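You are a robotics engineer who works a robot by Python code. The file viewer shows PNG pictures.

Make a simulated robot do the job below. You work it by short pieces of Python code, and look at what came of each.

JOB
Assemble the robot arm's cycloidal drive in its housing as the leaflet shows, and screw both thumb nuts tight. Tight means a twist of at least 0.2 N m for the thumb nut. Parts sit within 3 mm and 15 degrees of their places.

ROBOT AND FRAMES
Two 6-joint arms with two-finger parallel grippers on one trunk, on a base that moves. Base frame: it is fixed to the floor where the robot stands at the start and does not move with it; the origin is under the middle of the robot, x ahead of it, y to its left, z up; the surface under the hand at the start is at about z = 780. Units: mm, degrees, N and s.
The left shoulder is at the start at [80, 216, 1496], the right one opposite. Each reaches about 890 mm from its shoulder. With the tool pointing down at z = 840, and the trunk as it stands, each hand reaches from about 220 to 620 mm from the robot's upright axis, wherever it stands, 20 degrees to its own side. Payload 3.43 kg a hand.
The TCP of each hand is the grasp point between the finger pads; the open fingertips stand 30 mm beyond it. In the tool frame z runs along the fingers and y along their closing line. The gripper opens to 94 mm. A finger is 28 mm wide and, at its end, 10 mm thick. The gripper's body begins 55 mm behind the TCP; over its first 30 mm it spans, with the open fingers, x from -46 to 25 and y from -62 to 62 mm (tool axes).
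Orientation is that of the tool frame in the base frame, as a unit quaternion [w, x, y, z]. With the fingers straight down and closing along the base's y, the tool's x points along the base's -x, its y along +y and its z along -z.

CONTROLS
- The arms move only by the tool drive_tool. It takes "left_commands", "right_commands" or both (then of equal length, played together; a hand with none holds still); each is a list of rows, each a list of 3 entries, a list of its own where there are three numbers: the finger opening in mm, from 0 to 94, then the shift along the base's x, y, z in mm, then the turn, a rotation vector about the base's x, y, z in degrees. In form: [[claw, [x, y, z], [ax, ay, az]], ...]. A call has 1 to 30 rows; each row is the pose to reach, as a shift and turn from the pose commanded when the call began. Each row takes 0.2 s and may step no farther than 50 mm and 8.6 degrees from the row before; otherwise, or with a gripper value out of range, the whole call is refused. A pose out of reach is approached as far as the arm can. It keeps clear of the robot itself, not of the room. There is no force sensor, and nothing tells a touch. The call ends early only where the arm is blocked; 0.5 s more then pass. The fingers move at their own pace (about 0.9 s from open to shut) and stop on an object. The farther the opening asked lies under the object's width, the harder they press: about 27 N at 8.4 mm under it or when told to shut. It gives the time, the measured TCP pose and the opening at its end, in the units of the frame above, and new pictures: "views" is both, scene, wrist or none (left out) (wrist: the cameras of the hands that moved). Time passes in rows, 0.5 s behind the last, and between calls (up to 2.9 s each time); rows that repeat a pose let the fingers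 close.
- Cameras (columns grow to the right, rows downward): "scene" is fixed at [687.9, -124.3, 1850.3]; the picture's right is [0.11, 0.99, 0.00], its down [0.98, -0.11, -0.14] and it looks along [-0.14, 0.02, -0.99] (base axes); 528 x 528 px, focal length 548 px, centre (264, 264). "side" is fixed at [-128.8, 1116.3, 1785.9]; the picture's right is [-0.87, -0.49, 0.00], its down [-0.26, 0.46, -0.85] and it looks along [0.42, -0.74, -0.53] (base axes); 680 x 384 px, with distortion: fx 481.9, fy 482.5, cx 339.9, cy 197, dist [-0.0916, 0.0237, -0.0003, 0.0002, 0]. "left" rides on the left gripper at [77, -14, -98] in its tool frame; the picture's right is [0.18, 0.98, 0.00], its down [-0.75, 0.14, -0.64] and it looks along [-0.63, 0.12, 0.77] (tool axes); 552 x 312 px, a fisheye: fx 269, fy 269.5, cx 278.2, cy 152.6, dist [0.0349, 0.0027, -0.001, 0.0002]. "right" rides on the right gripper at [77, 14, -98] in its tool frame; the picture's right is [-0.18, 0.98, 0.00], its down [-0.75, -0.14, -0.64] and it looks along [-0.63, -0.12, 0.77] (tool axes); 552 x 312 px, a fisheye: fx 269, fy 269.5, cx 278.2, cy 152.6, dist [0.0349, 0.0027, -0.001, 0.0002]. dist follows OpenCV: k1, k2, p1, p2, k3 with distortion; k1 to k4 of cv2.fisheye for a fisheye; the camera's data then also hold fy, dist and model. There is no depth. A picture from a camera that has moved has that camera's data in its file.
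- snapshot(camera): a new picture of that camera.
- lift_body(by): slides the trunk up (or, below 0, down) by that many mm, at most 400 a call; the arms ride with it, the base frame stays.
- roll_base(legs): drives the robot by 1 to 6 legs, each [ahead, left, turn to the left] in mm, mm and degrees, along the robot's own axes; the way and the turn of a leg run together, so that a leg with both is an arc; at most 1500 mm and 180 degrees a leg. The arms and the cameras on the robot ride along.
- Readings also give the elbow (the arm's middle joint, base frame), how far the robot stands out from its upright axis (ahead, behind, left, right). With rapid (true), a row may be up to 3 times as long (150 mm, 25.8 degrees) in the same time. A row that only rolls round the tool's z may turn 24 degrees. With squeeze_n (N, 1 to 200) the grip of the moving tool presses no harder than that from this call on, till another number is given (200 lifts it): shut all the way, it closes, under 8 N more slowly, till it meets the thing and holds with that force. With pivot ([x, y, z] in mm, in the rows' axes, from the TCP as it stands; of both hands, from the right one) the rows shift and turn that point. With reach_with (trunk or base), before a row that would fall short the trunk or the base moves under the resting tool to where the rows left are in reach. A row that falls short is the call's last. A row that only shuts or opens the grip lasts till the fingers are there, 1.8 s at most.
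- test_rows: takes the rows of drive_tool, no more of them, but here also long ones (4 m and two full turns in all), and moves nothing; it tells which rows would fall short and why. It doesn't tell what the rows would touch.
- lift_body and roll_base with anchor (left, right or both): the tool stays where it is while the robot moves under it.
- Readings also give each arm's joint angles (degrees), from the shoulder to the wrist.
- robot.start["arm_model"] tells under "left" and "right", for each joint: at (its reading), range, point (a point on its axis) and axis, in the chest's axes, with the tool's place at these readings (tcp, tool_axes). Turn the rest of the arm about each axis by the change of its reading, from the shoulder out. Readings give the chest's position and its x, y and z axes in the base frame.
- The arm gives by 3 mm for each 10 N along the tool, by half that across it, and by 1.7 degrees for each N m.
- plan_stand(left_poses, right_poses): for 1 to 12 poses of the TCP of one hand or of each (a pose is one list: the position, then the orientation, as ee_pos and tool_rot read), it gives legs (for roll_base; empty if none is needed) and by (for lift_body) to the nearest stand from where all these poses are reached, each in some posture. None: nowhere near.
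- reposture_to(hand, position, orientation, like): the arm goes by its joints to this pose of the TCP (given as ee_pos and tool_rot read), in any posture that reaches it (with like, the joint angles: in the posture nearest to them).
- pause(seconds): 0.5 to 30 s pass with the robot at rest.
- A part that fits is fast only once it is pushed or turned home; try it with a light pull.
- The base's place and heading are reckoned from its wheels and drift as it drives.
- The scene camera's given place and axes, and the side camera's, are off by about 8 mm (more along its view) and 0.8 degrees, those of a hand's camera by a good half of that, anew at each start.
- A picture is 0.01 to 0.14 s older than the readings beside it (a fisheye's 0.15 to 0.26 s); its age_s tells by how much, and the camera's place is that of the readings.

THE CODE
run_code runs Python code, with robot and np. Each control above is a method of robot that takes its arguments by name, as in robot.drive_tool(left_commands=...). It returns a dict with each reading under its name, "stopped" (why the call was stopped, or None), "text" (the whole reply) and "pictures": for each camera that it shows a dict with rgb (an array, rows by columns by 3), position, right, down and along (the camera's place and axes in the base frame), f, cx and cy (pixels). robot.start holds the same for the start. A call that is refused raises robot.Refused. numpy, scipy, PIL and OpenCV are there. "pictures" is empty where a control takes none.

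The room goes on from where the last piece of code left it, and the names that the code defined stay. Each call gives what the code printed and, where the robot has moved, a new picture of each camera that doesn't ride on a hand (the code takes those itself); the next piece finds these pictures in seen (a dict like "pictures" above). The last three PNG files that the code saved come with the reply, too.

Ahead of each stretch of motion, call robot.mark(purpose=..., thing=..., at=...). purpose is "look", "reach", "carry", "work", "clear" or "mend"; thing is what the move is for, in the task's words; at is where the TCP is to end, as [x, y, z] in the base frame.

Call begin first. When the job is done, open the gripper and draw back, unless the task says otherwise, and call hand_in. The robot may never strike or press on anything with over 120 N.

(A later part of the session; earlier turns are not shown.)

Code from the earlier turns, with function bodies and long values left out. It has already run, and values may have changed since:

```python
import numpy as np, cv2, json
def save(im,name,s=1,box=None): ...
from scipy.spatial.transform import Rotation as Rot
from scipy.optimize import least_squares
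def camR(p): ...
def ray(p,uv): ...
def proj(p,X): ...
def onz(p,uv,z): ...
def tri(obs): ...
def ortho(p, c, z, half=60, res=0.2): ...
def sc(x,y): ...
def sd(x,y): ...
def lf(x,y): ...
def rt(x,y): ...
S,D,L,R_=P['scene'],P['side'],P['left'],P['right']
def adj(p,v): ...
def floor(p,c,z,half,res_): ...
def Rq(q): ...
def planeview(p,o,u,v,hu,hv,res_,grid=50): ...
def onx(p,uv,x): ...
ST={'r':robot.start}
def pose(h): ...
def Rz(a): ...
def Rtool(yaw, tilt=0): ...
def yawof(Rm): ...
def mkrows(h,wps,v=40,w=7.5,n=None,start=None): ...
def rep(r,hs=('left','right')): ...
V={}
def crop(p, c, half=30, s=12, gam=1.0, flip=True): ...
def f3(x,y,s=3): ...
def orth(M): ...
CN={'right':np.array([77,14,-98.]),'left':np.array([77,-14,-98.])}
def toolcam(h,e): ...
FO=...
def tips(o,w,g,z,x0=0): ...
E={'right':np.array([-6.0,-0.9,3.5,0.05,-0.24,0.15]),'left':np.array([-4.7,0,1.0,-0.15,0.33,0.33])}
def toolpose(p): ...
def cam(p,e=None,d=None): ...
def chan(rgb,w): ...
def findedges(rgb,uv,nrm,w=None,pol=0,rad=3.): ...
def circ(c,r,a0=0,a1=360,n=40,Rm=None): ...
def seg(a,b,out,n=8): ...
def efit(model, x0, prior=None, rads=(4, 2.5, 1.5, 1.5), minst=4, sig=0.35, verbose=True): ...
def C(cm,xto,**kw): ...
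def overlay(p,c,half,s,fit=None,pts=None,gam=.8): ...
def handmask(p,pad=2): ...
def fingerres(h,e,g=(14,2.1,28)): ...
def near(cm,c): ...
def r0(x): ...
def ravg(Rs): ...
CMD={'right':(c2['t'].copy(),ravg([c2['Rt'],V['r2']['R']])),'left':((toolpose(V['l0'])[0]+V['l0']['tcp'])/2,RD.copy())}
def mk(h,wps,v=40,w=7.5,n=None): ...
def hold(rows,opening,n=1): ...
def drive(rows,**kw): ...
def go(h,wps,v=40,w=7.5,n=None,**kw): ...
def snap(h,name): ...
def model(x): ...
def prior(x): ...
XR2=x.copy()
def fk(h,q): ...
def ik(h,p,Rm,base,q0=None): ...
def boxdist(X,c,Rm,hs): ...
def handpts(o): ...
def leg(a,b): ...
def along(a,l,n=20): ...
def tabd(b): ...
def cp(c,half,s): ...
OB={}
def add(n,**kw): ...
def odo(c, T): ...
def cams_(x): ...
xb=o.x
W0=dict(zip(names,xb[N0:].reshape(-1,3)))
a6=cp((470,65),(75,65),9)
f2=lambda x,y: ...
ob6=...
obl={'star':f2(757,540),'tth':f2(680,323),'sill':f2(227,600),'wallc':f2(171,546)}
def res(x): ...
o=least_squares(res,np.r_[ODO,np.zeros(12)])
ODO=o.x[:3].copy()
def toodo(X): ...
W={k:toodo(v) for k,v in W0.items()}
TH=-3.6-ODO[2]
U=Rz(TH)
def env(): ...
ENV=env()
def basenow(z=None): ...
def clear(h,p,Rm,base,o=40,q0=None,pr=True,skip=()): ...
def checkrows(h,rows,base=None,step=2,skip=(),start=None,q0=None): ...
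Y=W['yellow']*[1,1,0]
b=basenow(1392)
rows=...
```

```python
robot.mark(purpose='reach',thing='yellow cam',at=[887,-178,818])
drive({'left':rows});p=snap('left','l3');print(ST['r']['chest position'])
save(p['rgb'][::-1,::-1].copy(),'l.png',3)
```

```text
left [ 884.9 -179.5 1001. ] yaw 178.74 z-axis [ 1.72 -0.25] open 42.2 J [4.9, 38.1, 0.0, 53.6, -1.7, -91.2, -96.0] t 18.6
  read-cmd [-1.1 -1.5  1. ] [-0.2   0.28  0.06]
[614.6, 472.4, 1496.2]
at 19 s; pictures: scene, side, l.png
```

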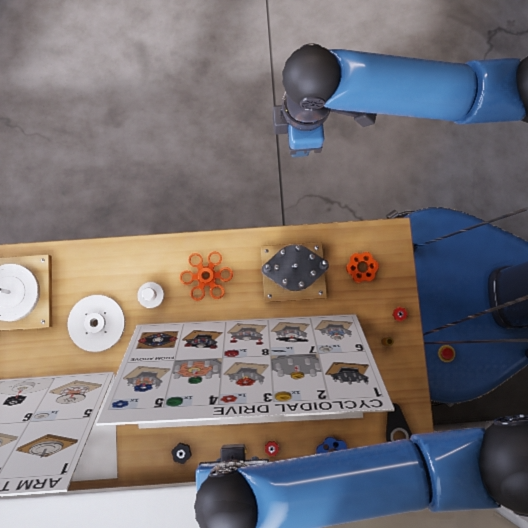

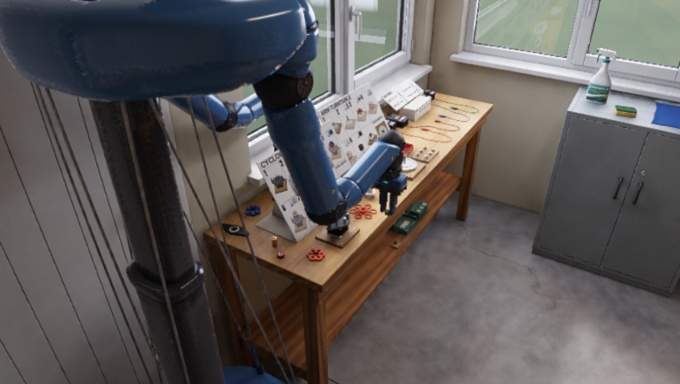

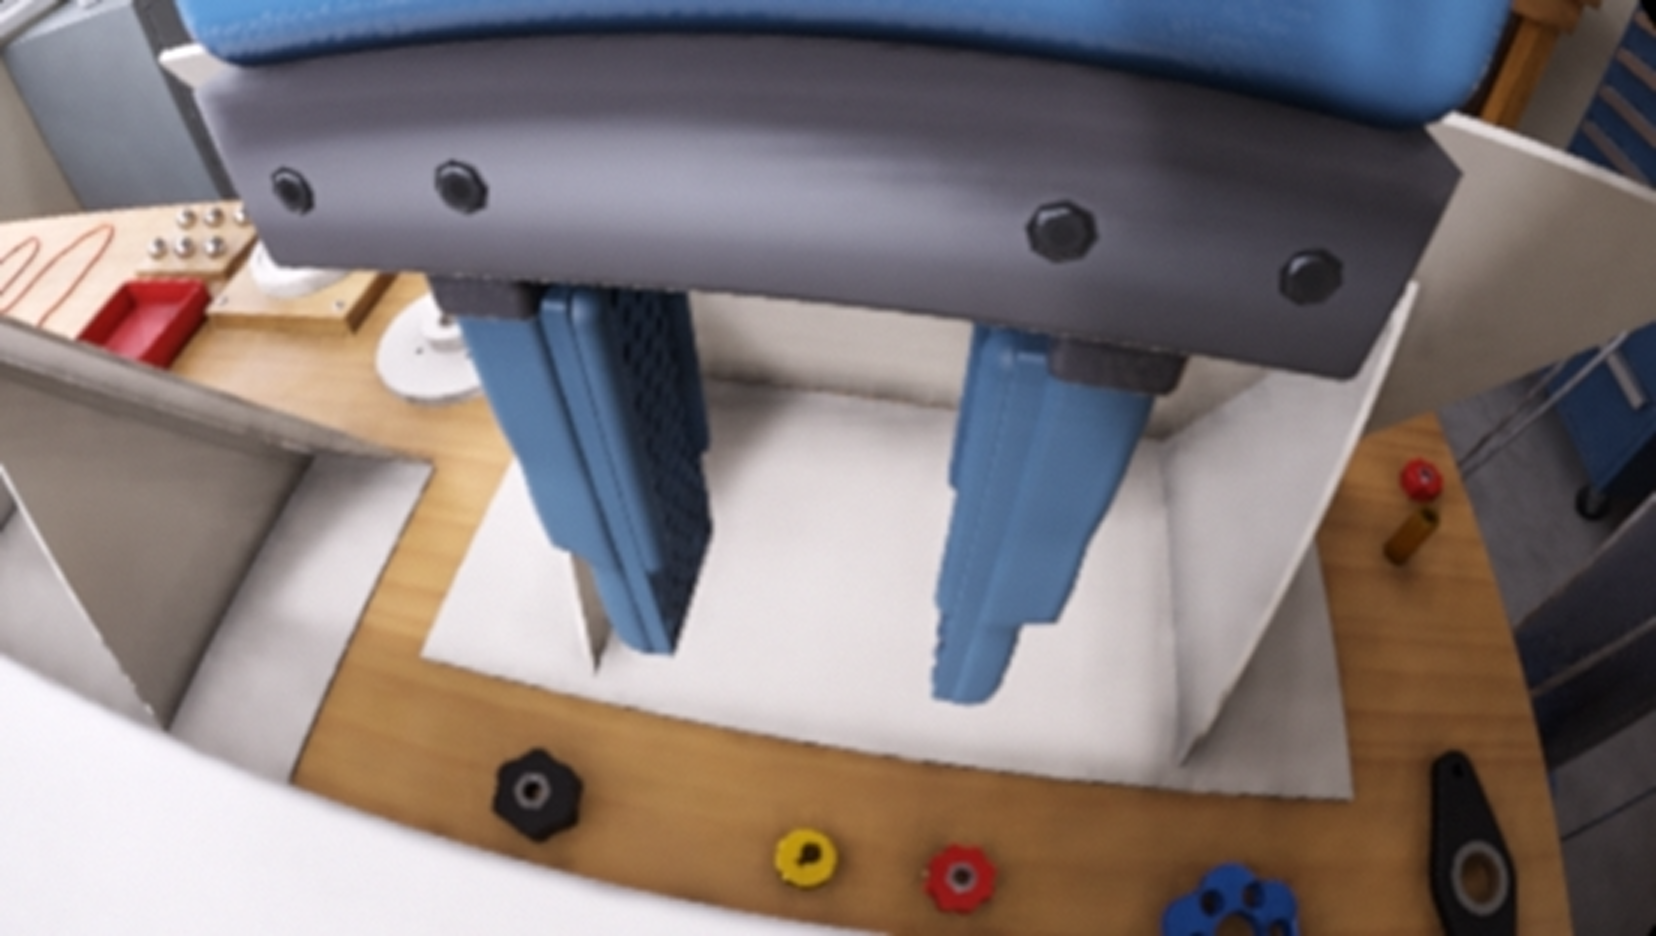

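```python
c=cam(V['l3'])
print('yellow',onz(c,f3(806,858),795),W['yellow']);print('nut2',onz(c,f3(961,877),796),W['nut2']);print('knob',onz(c,f3(532,791),800),W['knob'])
print('sill',[onz(c,f3(*u),885.6) for u in[(2,657),(290,782),(500,853),(700,904),(890,934)]])
print('rib foot',onz(c,f3(1184,762),787),'top',onz(c,f3(1416,285),1000),'other',onz(c,f3(597,672),787),'stand',onz(c,f3(1352,799),787),W['standBL'],'bridge',onz(c,f3(1479,876),793),W['bridge'],'nut1',onz(c,f3(1425,478),796),W['nut1'])
print('leaf top', onz(c,f3(1450,114),1049),onz(c,f3(1655,192),1049),onz(c,f3(165,52),1049))
save(np.hstack([crop(c,f3(806,858),20,16,.8)[0],crop(c,f3(961,877),20,16,.8)[0]]),'a.png')
save(ortho(c,(890,-140),795,110,.2),'l.png')
```

```text
yellow [ 901.27 -184.05  795.  ] [ 893.93 -178.05  796.  ]
nut2 [ 900.92 -126.9   796.  ] [ 895.03 -120.09  796.  ]
knob [ 898.11 -292.1   800.  ] [ 891.81 -286.91  796.  ]
sill [array([ 936.28, -509.73,  885.6 ]), array([ 933.76, -334.5 ,  885.6 ]), array([ 934.08, -259.53,  885.6 ]), array([ 934.66, -202.96,  885.6 ]), array([ 934.31, -154.47,  885.6 ])]
rib foot [844.75 -35.86 787.  ] top [ 803.88  -47.56 1000.  ] other [ 838.65 -285.71  787.  ] stand [858.44  45.02 787.  ] [851.7   52.84 786.77] bridge [896.23 106.94 793.  ] [891.7  116.43 793.75] nut1 [678.06 128.76 796.  ] [666.41 142.03 796.18]
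leaf top [ 817.95  -70.2  1049.  ] [ 819.69  -12.64 1049.  ] [ 803.96 -367.94 1049.  ]
at 19 s; pictures: a.png, l.png
```

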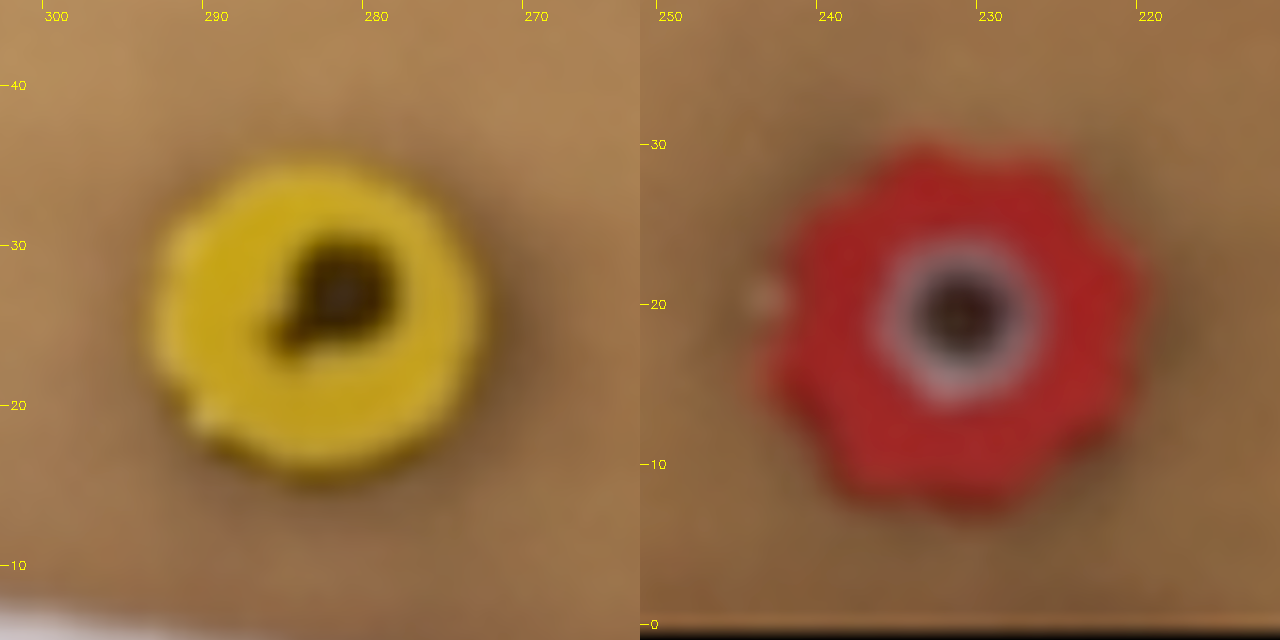

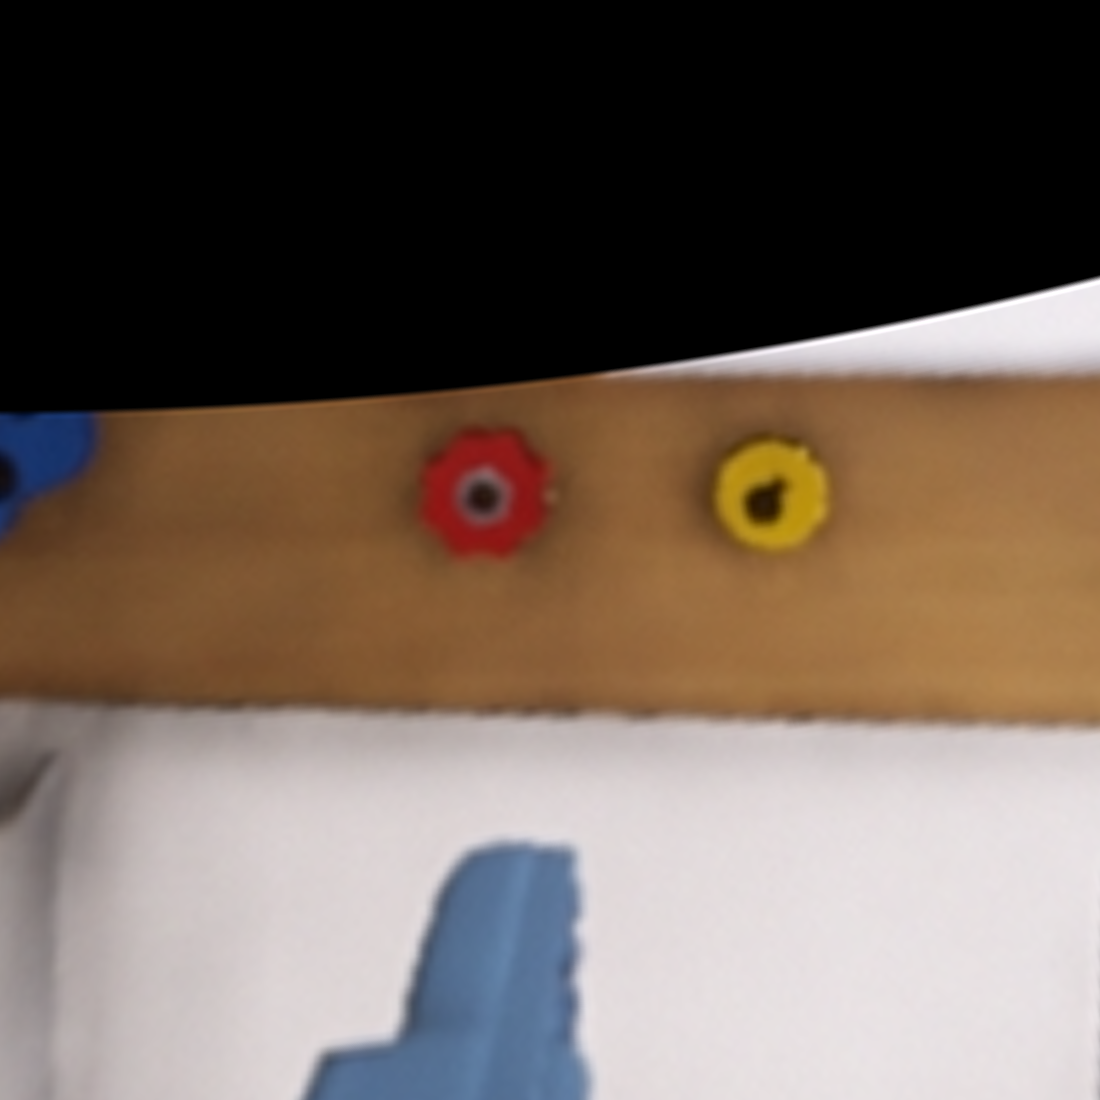

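```python
for k,u in ob6.items(): add(k,r6=u)
for k,u in obl.items(): add(k,l2=u)
add('yellow',S=sc(869,228),l3=f3(806,857));add('nut2',S=sc(743,235),l3=f3(961,877));add('knob',S=sc(1106,215),l3=f3(532,791))
add('standBL',l3=f3(1352,799));add('standBR',S=sc(1277,319),l3=f3(421,656));add('bridge',l3=f3(1479,875));add('nut1',l3=f3(1425,478));add('tube',l3=f3(1429,513));add('tth',l3=f3(447,317));add('leafTR',S=sc(1446,331),l3=f3(163,52))
add('ribfoot',D=sd(435,685),l3=f3(1184,762));add('tabFL',l3=f3(1435,414));add('bhole',S=sc(213,165),l0=lf(399,232))
add('bhole2',l0=lf(371,445),l3=f3(1457,770))
FO['left'].append((42.2,[f3(673,654),f3(713,523),f3(933,697),(np.nan,np.nan)]))
def fingerres(h,e,g=(14,1.9,28),s=1.0): return np.nan_to_num(np.concatenate([(proj(toolcam(h,e),tips(o,*g))-np.array(uv,float)).ravel()/s for o,uv in FO[h][:2]]))
hv=['r0','r1','r2','r4','r5','l0','l1','r6','l2','l3'];names=list(OB);N0=30+6*len(hv)
def cams_(x):
    cs={'S':adj(S,x[:6]),'D':adj(D,x[6:12])}
    for i,k in enumerate(hv):
        c=cam(V[k],x[12:18] if k[0]=='r' else x[18:24],x[30+6*i:36+6*i]);cs[k]=odo(c,x[24:27]) if k in('r5','l1') else odo(c,x[27:30]) if k in('r6','l2','l3') else c
    return cs
byview={}
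for i,n in enumerate(names):
    for k,uv in OB[n].items(): byview.setdefault(k,[]).append((i,uv))
byview={k:(np.array([a for a,b in v]),np.array([b for a,b in v])) for k,v in byview.items()}
def res(x):
    cs=cams_(x);r=[x[:12]/([6,6,8,.6,.6,.6]*2),(x[12:18]-XR2[:6])/[1,1,1,.2,.2,.2],x[18:24]/[4,4,4,.45,.45,.45],fingerres('right',x[12:18]),fingerres('left',x[18:24]),(x[30:N0].reshape(-1,6)/[.9,.9,.9,.09,.09,.09]).ravel(),(x[24:27]-x[27:30])/[3,3,.3]]
    X=x[N0:].reshape(-1,3)
    for k,(ii,uv) in byview.items(): r.append(((proj(cs[k],X[ii])-uv)/.5).ravel())
    return np.concatenate(r)
x0=np.r_[xb[:27],ODO,np.zeros(6*len(hv))]
cs=cams_(x0);X0=[tri([(cs[k],uv) for k,uv in OB[n].items()])[0] for n in names]
o=least_squares(res,np.r_[x0,np.ravel(X0)],loss='soft_l1',max_nfev=40);xb2=o.x;cs=cams_(xb2)
sdv=np.sqrt(np.diag(np.linalg.pinv(o.jac.T@o.jac)))
print(o.cost,xb2[:30].reshape(5,6),'sd',sdv[12:24].reshape(2,6));print(dict(zip(hv,xb2[30:N0].reshape(-1,6).round(2).tolist())))
W0=dict(zip(names,xb2[N0:].reshape(-1,3)));ODO=xb2[27:30].copy();W={k:toodo(v) for k,v in W0.items()}
for n in names:
    if not n.startswith('pin'): print(n,W[n],{k:round(float(np.linalg.norm(proj(cs[k],W0[n])-OB[n][k])),1) for k in OB[n]})
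c=cam(V['l3'],xb2[18:24],xb2[N0-6:N0]);print(c['t'],CMD['left'][0],'sill',[onz(c,f3(*u),W['sill'][2]) for u in[(2,657),(290,782),(500,853),(700,904),(890,934)]])
```

```text
179.79671190140778 [[-2.08  6.38 -3.62 -0.02  0.84 -0.01]
 [ 0.05  6.56  1.45  0.4  -0.2  -0.37]
 [-7.    0.21  4.35  0.43 -0.05  0.48]
 [-4.83  0.35  1.84 -0.02  0.19  0.31]
 [-5.17  8.31 -2.14 -6.12  8.36 -2.14]] sd [[0.46 0.42 0.59 0.13 0.15 0.15]
 [0.57 0.62 0.71 0.19 0.16 0.19]]
{'r0': [0.45, 0.73, 2.44, 0.03, -0.03, 0.01], 'r1': [-2.42, -0.43, -0.11, 0.0, 0.0, -0.04], 'r2': [0.55, -0.76, 0.02, -0.0, -0.0, -0.0], 'r4': [1.14, -0.95, 0.12, -0.04, 0.0, -0.03], 'r5': [0.23, 0.46, -0.41, 0.01, -0.0, 0.02], 'l0': [-1.08, 2.61, -0.26, 0.05, 0.05, 0.01], 'l1': [-0.15, -0.47, -1.14, 0.04, -0.0, 0.0], 'r6': [0.08, -0.46, -0.37, -0.01, 0.01, -0.01], 'l2': [0.8, -0.16, 0.55, -0.03, -0.04, 0.03], 'l3': [-1.43, 0.74, 0.39, 0.2, 0.05, -0.05]}
shaft [571.35 -57.79 872.45] {'r5': 0.2, 'r4': 0.1, 'S': 0.3, 'r6': 0.1}
studL [572.07  -6.58 892.05] {'r5': 0.2, 'r4': 0.3, 'S': 1.1, 'r0': 0.1}
studR [ 570.75 -108.69  892.22] {'r5': 0.3, 'r4': 0.4, 'S': 0.7, 'D': 0.0, 'r0': 1.1, 'l1': 0.8, 'r6': 0.3}
scBR [ 613.57 -107.3   795.39] {'r4': 0.2, 'S': 0.4, 'r0': 0.3, 'r1': 0.3, 'r2': 0.2, 'l1': 0.2}
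scFR [ 525.81 -106.16  795.42] {'r5': 0.1, 'S': 0.2, 'r0': 0.3, 'r1': 0.2, 'D': 1.0, 'r6': 0.3}
scFL [526.67  -8.57 795.16] {'r5': 0.2, 'S': 0.5, 'r0': 0.5, 'D': 0.2}
scBL [615.15  -8.4  794.75] {'r5': 0.1, 'S': 0.2, 'D': 0.3}
star [ 564.09 -227.24  796.03] {'S': 0.5, 'D': 0.1, 'r0': 0.5, 'r1': 0.7, 'r2': 0.3, 'r4': 0.2, 'r5': 0.3, 'l1': 0.3, 'l2': 0.2}
tth [ 640.03 -444.26  801.38] {'S': 0.4, 'r4': 0.3, 'l1': 0.3, 'r0': 0.1, 'l2': 0.4, 'l3': 1.6}
outtop [ 596.78 -333.42  828.17] {'S': 0.3, 'r0': 0.4, 'r1': 0.5, 'r4': 0.3}
nut1 [668.68 139.5  793.36] {'S': 0.5, 'D': 0.1, 'l0': 0.0, 'r0': 0.3, 'r4': 0.8, 'l3': 0.4}
odisc [572.55  76.97 792.01] {'S': 0.4, 'D': 0.1, 'r0': 0.3, 'r4': 0.2}
sill [928.13 -82.58 881.43] {'S': 0.3, 'D': 0.2, 'l1': 1.6, 'l2': 2.3}
sillb [928.53 -77.75 861.08] {'D': 0.2, 'l1': 0.1}
wallc [ 989.66 -105.64  883.27] {'D': 0.7, 'l1': 0.8, 'l2': 0.5}
sillw [985.48 -79.08 884.07] {'D': 0.2, 'l1': 0.1}
bridge [893.86 112.25 792.83] {'S': 0.3, 'D': 0.5, 'l0': 0.3, 'l3': 0.9}
tube [717.8  107.54 819.29] {'S': 0.2, 'D': 0.4, 'l0': 0.2, 'l3': 0.5}
bdisc [915.88 -13.78 792.54] {'S': 0.0, 'D': 0.1}
leafTL [ 814.66   51.35 1048.65] {'S': 0.2, 'D': 0.5}
leafBL [662.15  54.78 788.54] {'S': 0.1, 'D': 0.9, 'l0': 0.7, 'r0': 0.2, 'r4': 0.4}
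leafBR [ 649.61 -365.84  786.89] {'S': 0.9, 'D': 0.2, 'r0': 0.3, 'r4': 0.2, 'r1': 0.6, 'l1': 1.7}
tabFL [478.47 183.84 778.42] {'S': 0.5, 'D': 0.5, 'l3': 42.3}
tabBL [987.47 177.66 778.7 ] {'S': 0.1, 'D': 0.4, 'l0': 0.3}
standBL [854.51  49.2  785.62] {'S': 0.1, 'D': 0.4, 'l0': 0.4, 'l3': 0.3}
yellow [ 896.42 -182.6   788.88] {'S': 0.4, 'l3': 0.2}
nut2 [ 897.14 -124.51  793.05] {'S': 0.1, 'l3': 0.1}
knob [ 893.14 -292.66  792.77] {'S': 0.0, 'l3': 0.0}
standBR [ 842.43 -372.85  779.42] {'S': 0.2, 'l3': 0.2}
leafTR [ 801.79 -368.96 1048.31] {'S': 0.1, 'l3': 0.1}
ribfoot [841.57 -33.48 788.05] {'D': 0.5, 'l3': 0.1}
bhole [946.71 115.46 792.17] {'S': 0.3, 'l0': 0.3}
bhole2 [842.64 109.01 790.98] {'l0': 0.1, 'l3': 0.1}
[ 886.78 -177.88  999.93] [ 886. -178. 1000.] sill [array([ 932.53, -510.46,  881.43]), array([ 930.43, -335.28,  881.43]), array([ 930.96, -259.65,  881.43]), array([ 931.7 , -202.32,  881.43]), array([ 931.47, -152.99,  881.43])]
at 19 s; pictures: none, as the robot has not moved
```

```python
E['left']=xb2[18:24].copy();S3,D3=cs['S'],cs['D']
def env():
    TL=W['leafTL']+[1,0,1];BL=W['leafBL'];ey=U[:,1];up=TL-BL;Ln=np.linalg.norm(up);up=up-ey*(up@ey);up/=np.linalg.norm(up);wc=np.array([985,-106,0])
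    return {'leaf':((TL+BL)/2-ey*210,np.c_[np.cross(ey,up),ey,up],np.array([3,212,Ln/2])),
     'sill':(np.array([928.5,-79,872])+U@[100,-500,0],U,np.array([100,500,12])),
     'wall':(wc+[0,0,1200]+U@[100,700,0],U,np.array([100,700,1000])),
     'wall2':(wc+[0,0,700]+U@[100,0,0],U,np.array([100,1000,160])),
     'win':(np.array([1068,-130,1200])+U@[100,0,0],U,np.array([100,1000,1000])),
     'rib':(np.array([797,-36,840]),U,np.array([45,3,60])),'rib2':(np.array([782,-36,930]),U,np.array([40,3,60])),
     'knob':(toodo([965,328,1012]),U,np.array([55,30,30])),
     'housing':(W['shaft']*[1,1,0]+[0,0,840],U,np.array([45,62,55]))}
ENV=env()
rows=mk('left',[([892,-182.7,935],Rtool(180+TH,0),40)],v=30);checkrows('left',rows)
clear('left',[892,-182.7,818],Rtool(180+TH,0),basenow(1394),q0=[5,39,0,46,-5,-85,-98])
drive({'left':rows});p=snap('left','l4');print(ST['r']['chest position'])
save(p['rgb'][::-1,::-1].copy(),'l.png',3)
```

```text
left 4 rows; min [((27.0, 'body', 'leaf'), 0, np.float64(0.0)), ((29.0, 'body', 'leaf'), 1, np.float64(0.0))] max err 0.0 end q [  6.  46.   0.  26.   0. -72. -97.]
left [ 892.  -182.7  818. ] err 2.5 [  6.  51.   0.  12.   0. -63. -97.] [(9.0, 'body', 'sill'), (18.0, 'cam', 'sill'), (20.0, 'fing', 'sill'), (27.0, 'fore', 'leaf')]
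left [ 890.4 -183.8  935.7] yaw 178.85 z-axis [ 0.11 -0.12] open 40.3 J [6.1, 46.0, 0.0, 26.6, 0.0, -72.6, -97.1] t 20.1
  read-cmd [-1.6 -1.1  0.7] [-0.12 -0.11  0.18]
[614.8, 472.9, 1496.2]
at 20 s; pictures: scene, side, l.png
```

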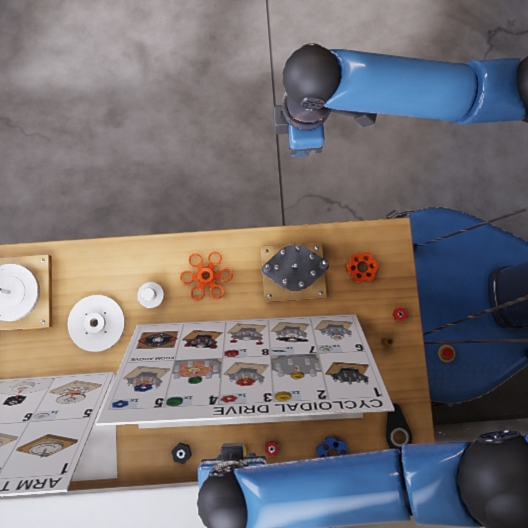

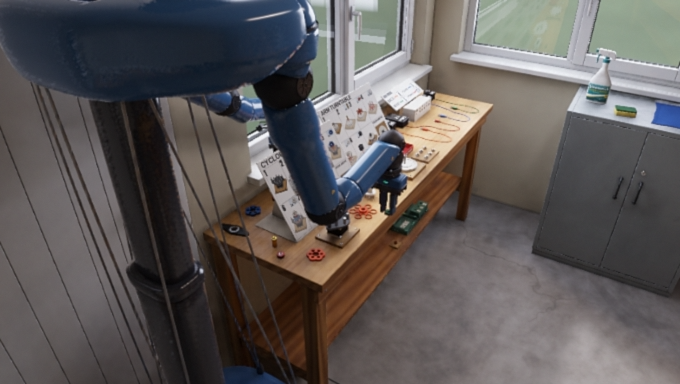

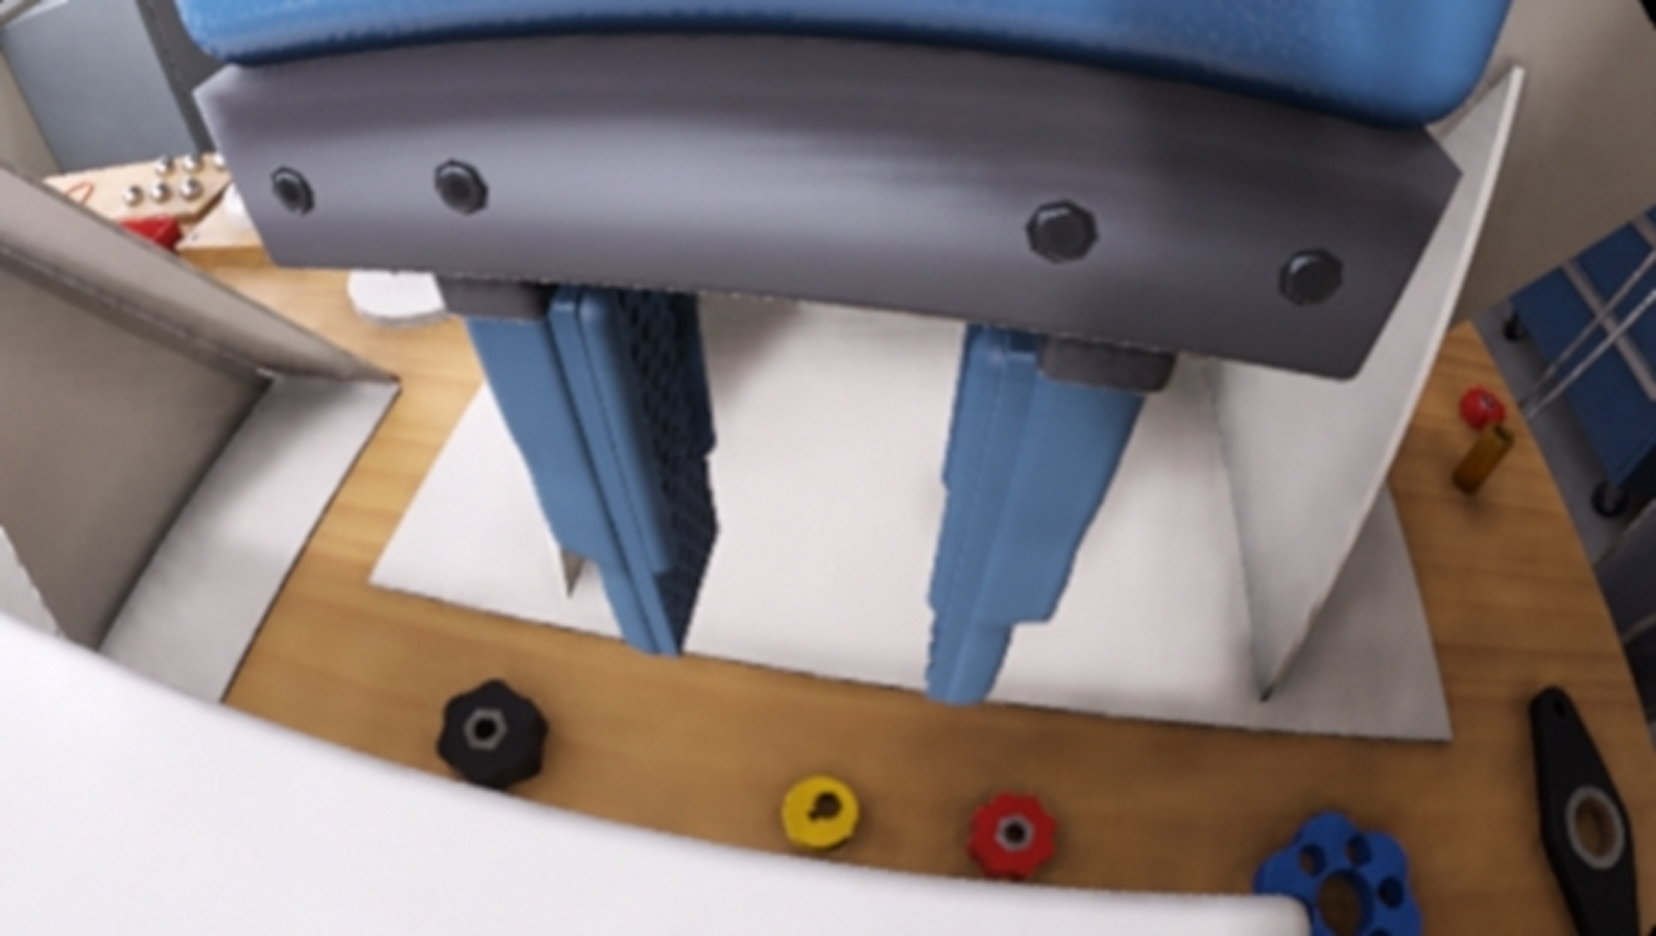

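```python
def camc(p,e=None,d=None):
    # camera from the mean of the pose readings and the commanded pose
    h=p['hand'];e=E[h] if e is None else e
    t,Rm=toolpose(p);t=(t+p['tcp']+2*p['cmd'][0])/4;Rm=ravg([Rm,Rm,p['R'],p['cmd'][1]])
    if d is not None: t=t+d[:3];Rm=Rot.from_rotvec(np.radians(d[3:6])).as_matrix()@Rm
    c=toolcam(h,e);q=dict(c,rgb=p['rgb'],position=t+Rm@c['position'],t=t,Rt=Rm)
    for k in('right','down','along'):q[k]=Rm@c[k]
    return q
c3,c4=camc(V['l3']),camc(V['l4']);print(c3['t'],c4['t'],toolpose(V['l4'])[0])
for n,u3,u4 in[('yellow',(806,857),(820,810)),('nut2',(961,877),(1014,832)),('knob',(532,791),(484,729)),('standBL',(1352,799),(1451,740)),('standBR',(421,656),(369,581)),('ribfoot',(1184,762),(1264,701)),('ribtop',(1416,285),(1521,68)),('bridge',(1479,875),(1595,827))]:
    print(n,tri([(c3,f3(*u3)),(c4,f3(*u4))]),onz(c3,f3(*u3),793),onz(c4,f3(*u4),793))
for z in(875,883,890):print('sill',z,[onz(c4,f3(*u),z)[:2] for u in[(220,702),(500,790),(820,857),(1100,887),(1290,898),(1312,930)]],[onz(c3,f3(*u),z)[:2] for u in[(500,853),(700,904)]])
def cammodel(cm,g,ang,r,ecc,rb,m,keysign=1):
    d=np.array([np.cos(np.radians(ang)),np.sin(np.radians(ang)),0])
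    return [C(cm,circ(g,r,n=48),mask=m),C(cm,circ(g+keysign*ecc*d,rb,ang+40,ang+320,n=24),mask=m)]
def model(x):
    out=[]
    for k,i in(('l3',0),('l4',1)): out+=cammodel(camc(V[k]),np.array([x[0]+i*x[6],x[1]+i*x[7],793]),x[2],x[3],x[4],x[5],None,-1)
    return out
x,sd_,F=efit(model,[897,-183,-45,11,2.5,4,0,0]);print(x,sd_)
save(overlay(c4,f3(910,820),(60,25),12,F),'a.png')
```

```text
[ 886.28 -178.53 1000.13] [ 891.77 -182.72  935.36] [ 892.69 -181.68  935.74]
yellow (array([ 899.7 , -181.86,  807.84]), [0.7, 0.7]) [ 896.77 -183.41  793.  ] [ 895.52 -181.85  793.  ]
nut2 (array([ 901.46, -128.36,  816.31]), [0.4, 0.4]) [ 896.73 -125.64  793.  ] [ 894.97 -123.39  793.  ]
knob (array([ 893.62, -290.93,  799.32]), [0.6, 0.6]) [ 892.74 -294.05  793.  ] [ 891.29 -293.7   793.  ]
standBL (array([860.01,  36.07, 803.05]), [0.0, 0.0]) [856.78  42.96 793.  ] [855.42  45.13 793.  ]
standBR (array([ 844.56, -368.74,  787.99]), [0.7, 0.7]) [ 846.82 -365.98  793.  ] [ 846.56 -364.14  793.  ]
ribfoot (array([845.08, -38.24, 797.24]), [0.5, 0.5]) [843.14 -36.83 793.  ] [843.32 -35.47 793.  ]
ribtop (array([790.28, -38.19, 993.96]), [0.1, 0.1]) [473.01 207.89 793.  ] [-135.7   666.14  793.  ]
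bridge (array([896.51,  94.67, 809.38]), [0.6, 0.6]) [892.62 109.22 793.  ] [892.1  114.45 793.  ]
sill 875 [array([ 928.81, -324.19]), array([ 928.42, -243.01]), array([ 928.46, -176.42]), array([ 928.53, -121.7 ]), array([929.82, -79.94]), array([936.66, -75.08])] [array([ 929.76, -263.62]), array([ 930.51, -204.44])]
sill 883 [array([ 930.6 , -316.34]), array([ 930.24, -239.31]), array([ 930.27, -176.12]), array([ 930.34, -124.19]), array([931.57, -84.56]), array([938.05, -79.95])] [array([ 930.68, -260.13]), array([ 931.41, -203.07])]
sill 890 [array([ 932.18, -309.47]), array([ 931.82, -236.07]), array([ 931.86, -175.85]), array([ 931.92, -126.37]), array([933.09, -88.6 ]), array([939.27, -84.21])] [array([ 931.49, -257.08]), array([ 932.19, -201.87])]
n 144 med|r| 0.16 px >1px 0.01
[ 896.92 -183.83  -41.64   10.92    2.87    3.97   -1.09    1.91] [0.09 0.08 1.81 0.04 0.11 0.06 0.1  0.1 ]
at 20 s; pictures: a.png
```

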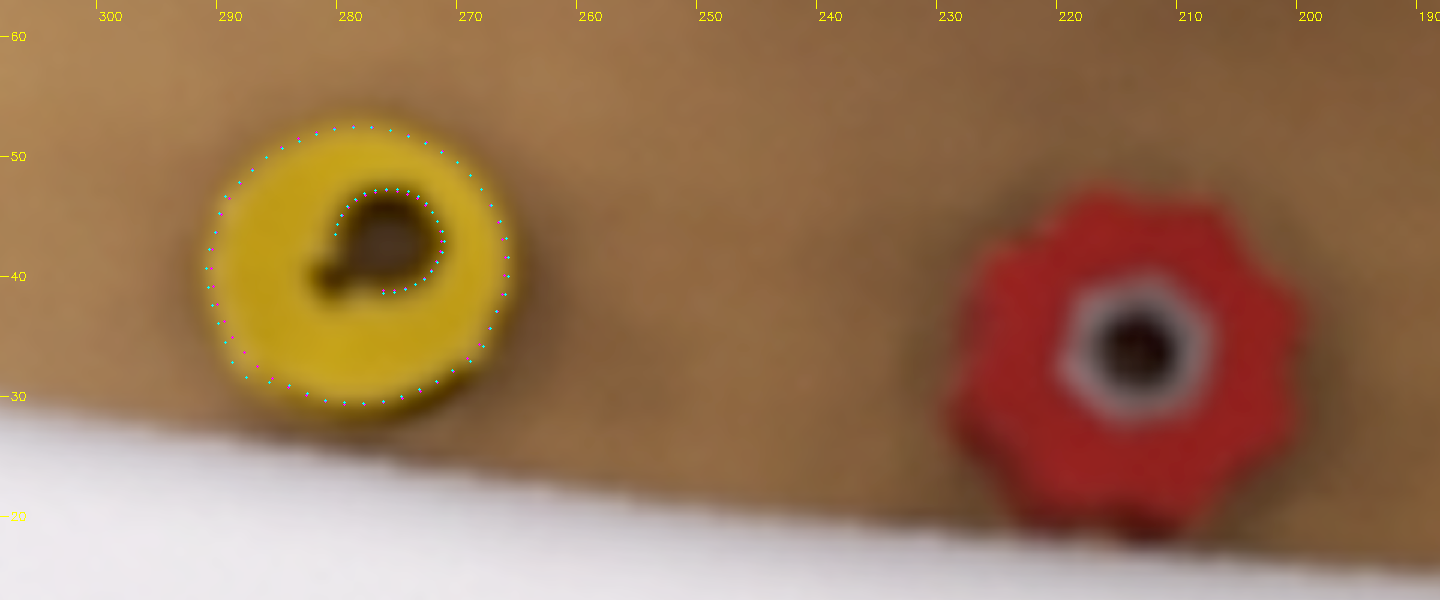

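```python
def lift(by,**kw):
    z0=ST['r']['chest position'][2];r=robot.lift_body(by=by,**kw);rep(r);dz=r['chest position'][2]-z0;print('trunk moved',dz,r['chest position'])
    for h in CMD:
        if kw.get('anchor') not in(h,'both'): CMD[h]=(CMD[h][0]+[0,0,dz],CMD[h][1])
        print('  read-cmd',h,pose(h)[0]-CMD[h][0])
    return r
lift(-112);p=snap('left','l5');print(toolpose(p)[0],CMD['left'][0])
save(p['rgb'][::-1,::-1].copy(),'l.png',3)
```

```text
left [ 891.5 -183.8  823.3] yaw 178.85 z-axis [ 0.11 -0.12] open 40.3 J [6.1, 45.8, 0.0, 27.0, 0.0, -72.7, -97.1] t 22.0
right [375.9 -43.1 873. ] yaw -90.16 z-axis [ 0.08 -0.24] open 20.2 J [3.1, 13.1, 0.0, 90.6, 0.0, -103.4, -3.1] t 22.0
trunk moved -112.20000000000005 [615.2, 472.6, 1384.0]
  read-cmd right [ 0.07 -0.87  0.5 ]
  read-cmd left [-0.5 -1.1  0.5]
[ 891.58 -182.41  823.73] [ 892.  -182.7  822.8]
at 22 s; pictures: scene, side, l.png
```

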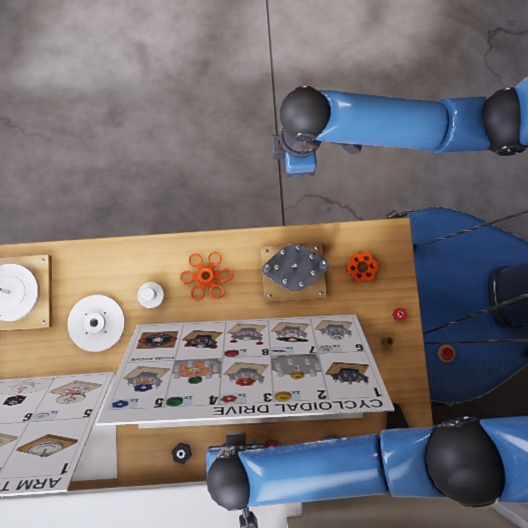

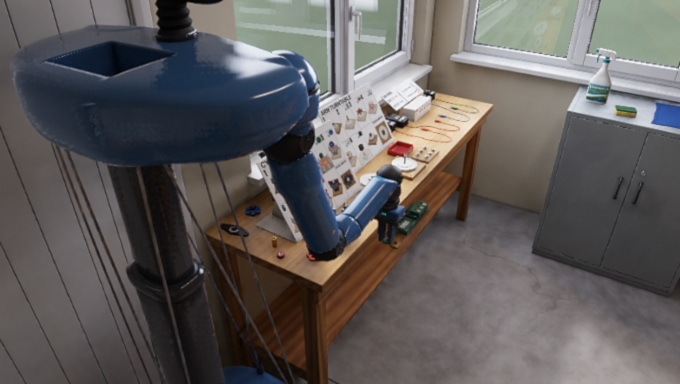

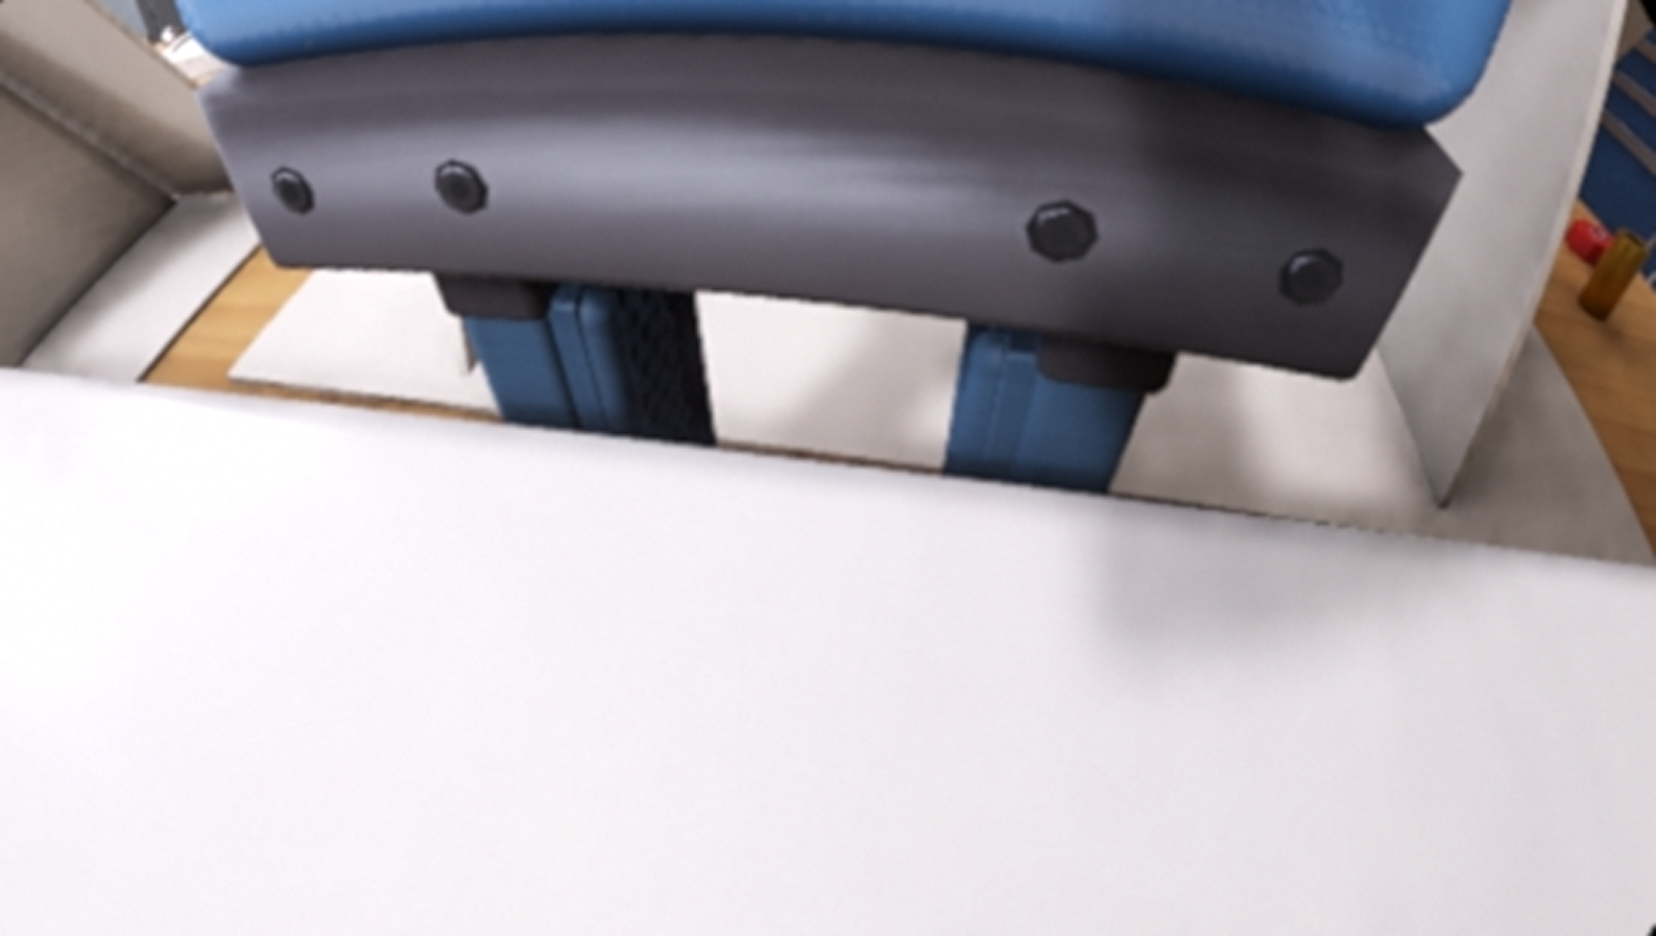

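```python
c5=camc(V['l5'])
for n,u3,u4,u5 in[('standBR',(421,656),(369,581),(228,376)),('ribfoot',(1184,762),(1264,701),(1443,507)),('tube',(1429,513),(1502,433),(1632,240)),('ribfoot2',(597,672),(569,598),(469,375))]:
    print(n,tri([(c3,f3(*u3)),(c4,f3(*u4)),(c5,f3(*u5))]))
for z in(880,883,886,889):print('sill',z,[onz(c5,f3(*u),z)[:2] for u in[(140,382),(716,447),(1110,493),(1600,559)]])
rows=hold(mk('left',[([892,-182.2,816.3],None,33)],n=2),0);print(robot.test_rows(left_commands=rows)['text'])
```

```text
standBR (array([ 842.54, -371.47,  783.85]), [1.1, 0.4, 0.8])
ribfoot (array([841.56, -34.  , 788.6 ]), [0.9, 0.9, 0.4])
tube (array([717.63, 105.07, 820.67]), [1.0, 1.6, 0.6])
ribfoot2 (array([ 832.61, -285.72,  783.35]), [0.6, 0.5, 0.1])
sill 880 [array([ 930.36, -240.55]), array([ 930.27, -183.06]), array([ 930.1 , -157.09]), array([ 930.35, -112.98])]
sill 883 [array([ 932.92, -235.23]), array([ 932.84, -182.12]), array([ 932.69, -158.12]), array([ 932.91, -117.36])]
sill 886 [array([ 935.48, -229.91]), array([ 935.41, -181.17]), array([ 935.27, -159.15]), array([ 935.48, -121.75])]
sill 889 [array([ 938.05, -224.59]), array([ 937.98, -180.23]), array([ 937.85, -160.18]), array([ 938.04, -126.14])]
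every row is in reach
at 22 s; pictures: scene, side
```

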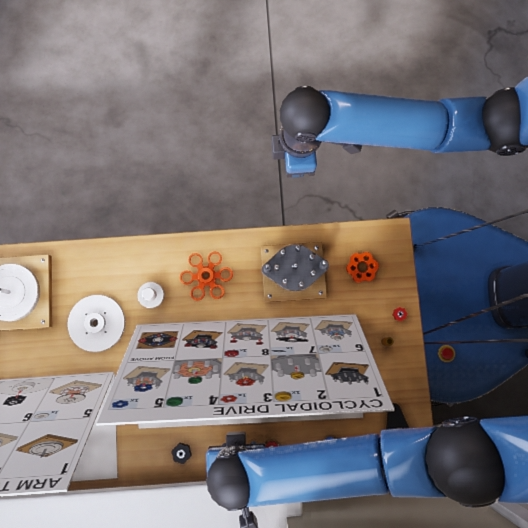

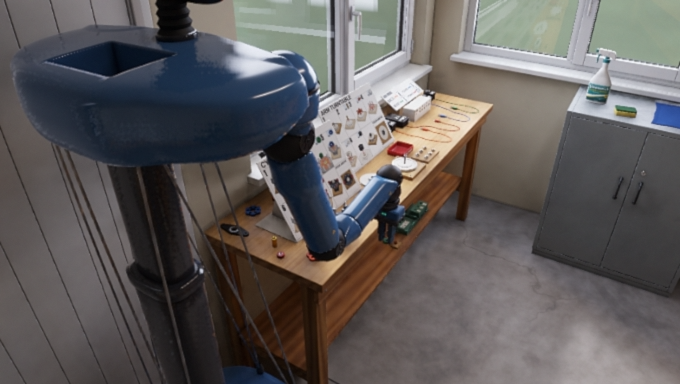

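```python
rows=hold(mk('left',[([892,-182.2,815.3],None,33)],n=2),0)
drive({'left':rows});print(ST['r']['chest position'])
```

```text
left [ 891.8 -181.8  815.3] yaw 178.85 z-axis [ 0.11 -0.  ] open 20.8 J [6.1, 47.8, 0.0, 21.6, 0.0, -69.3, -97.1] t 23.3
  read-cmd [-0.2  0.4  0. ] [-0.   -0.11  0.18]
[615.1, 472.4, 1384.0]
at 23 s; pictures: scene, side
```

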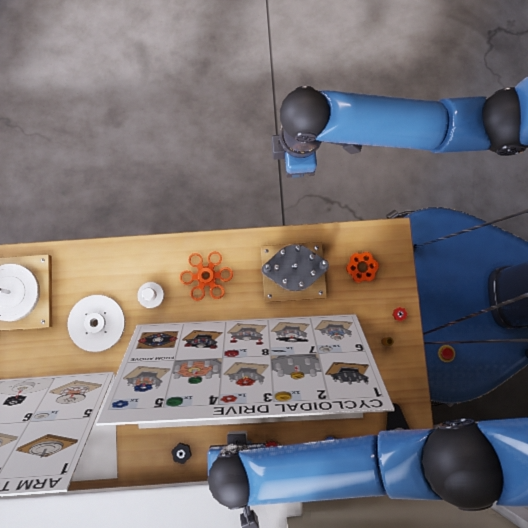

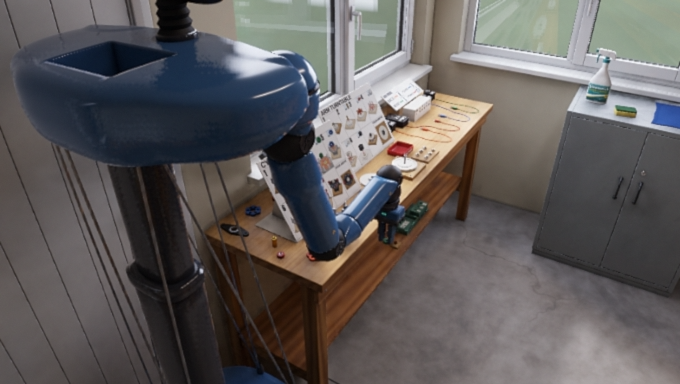

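```python
robot.mark(purpose='carry',thing='yellow cam',at=[571,-58,880])
lift(108);p=snap('left','l6');snap('right','r7')
save(p['rgb'][::-1,::-1].copy(),'l.png',2);save(crop(p,(278,100),(50,40),14,.8)[0],'a.png')
```

```text
left [ 891.4 -183.3  923.9] yaw 178.85 z-axis [ 0.11 -0.  ] open 20.8 J [6.0, 47.6, 0.0, 21.9, 0.0, -69.6, -97.1] t 25.2
right [376.7 -42.5 980.9] yaw -90.16 z-axis [ 0.08 -0.24] open 20.2 J [3.1, 13.0, 0.0, 90.7, 0.0, -103.4, -3.1] t 25.2
trunk moved 107.09999999999991 [615.3, 471.1, 1491.1]
  read-cmd right [ 0.87 -0.27  1.3 ]
  read-cmd left [-0.6 -1.1  1.5]
at 25 s; pictures: scene, side, l.png, a.png
```

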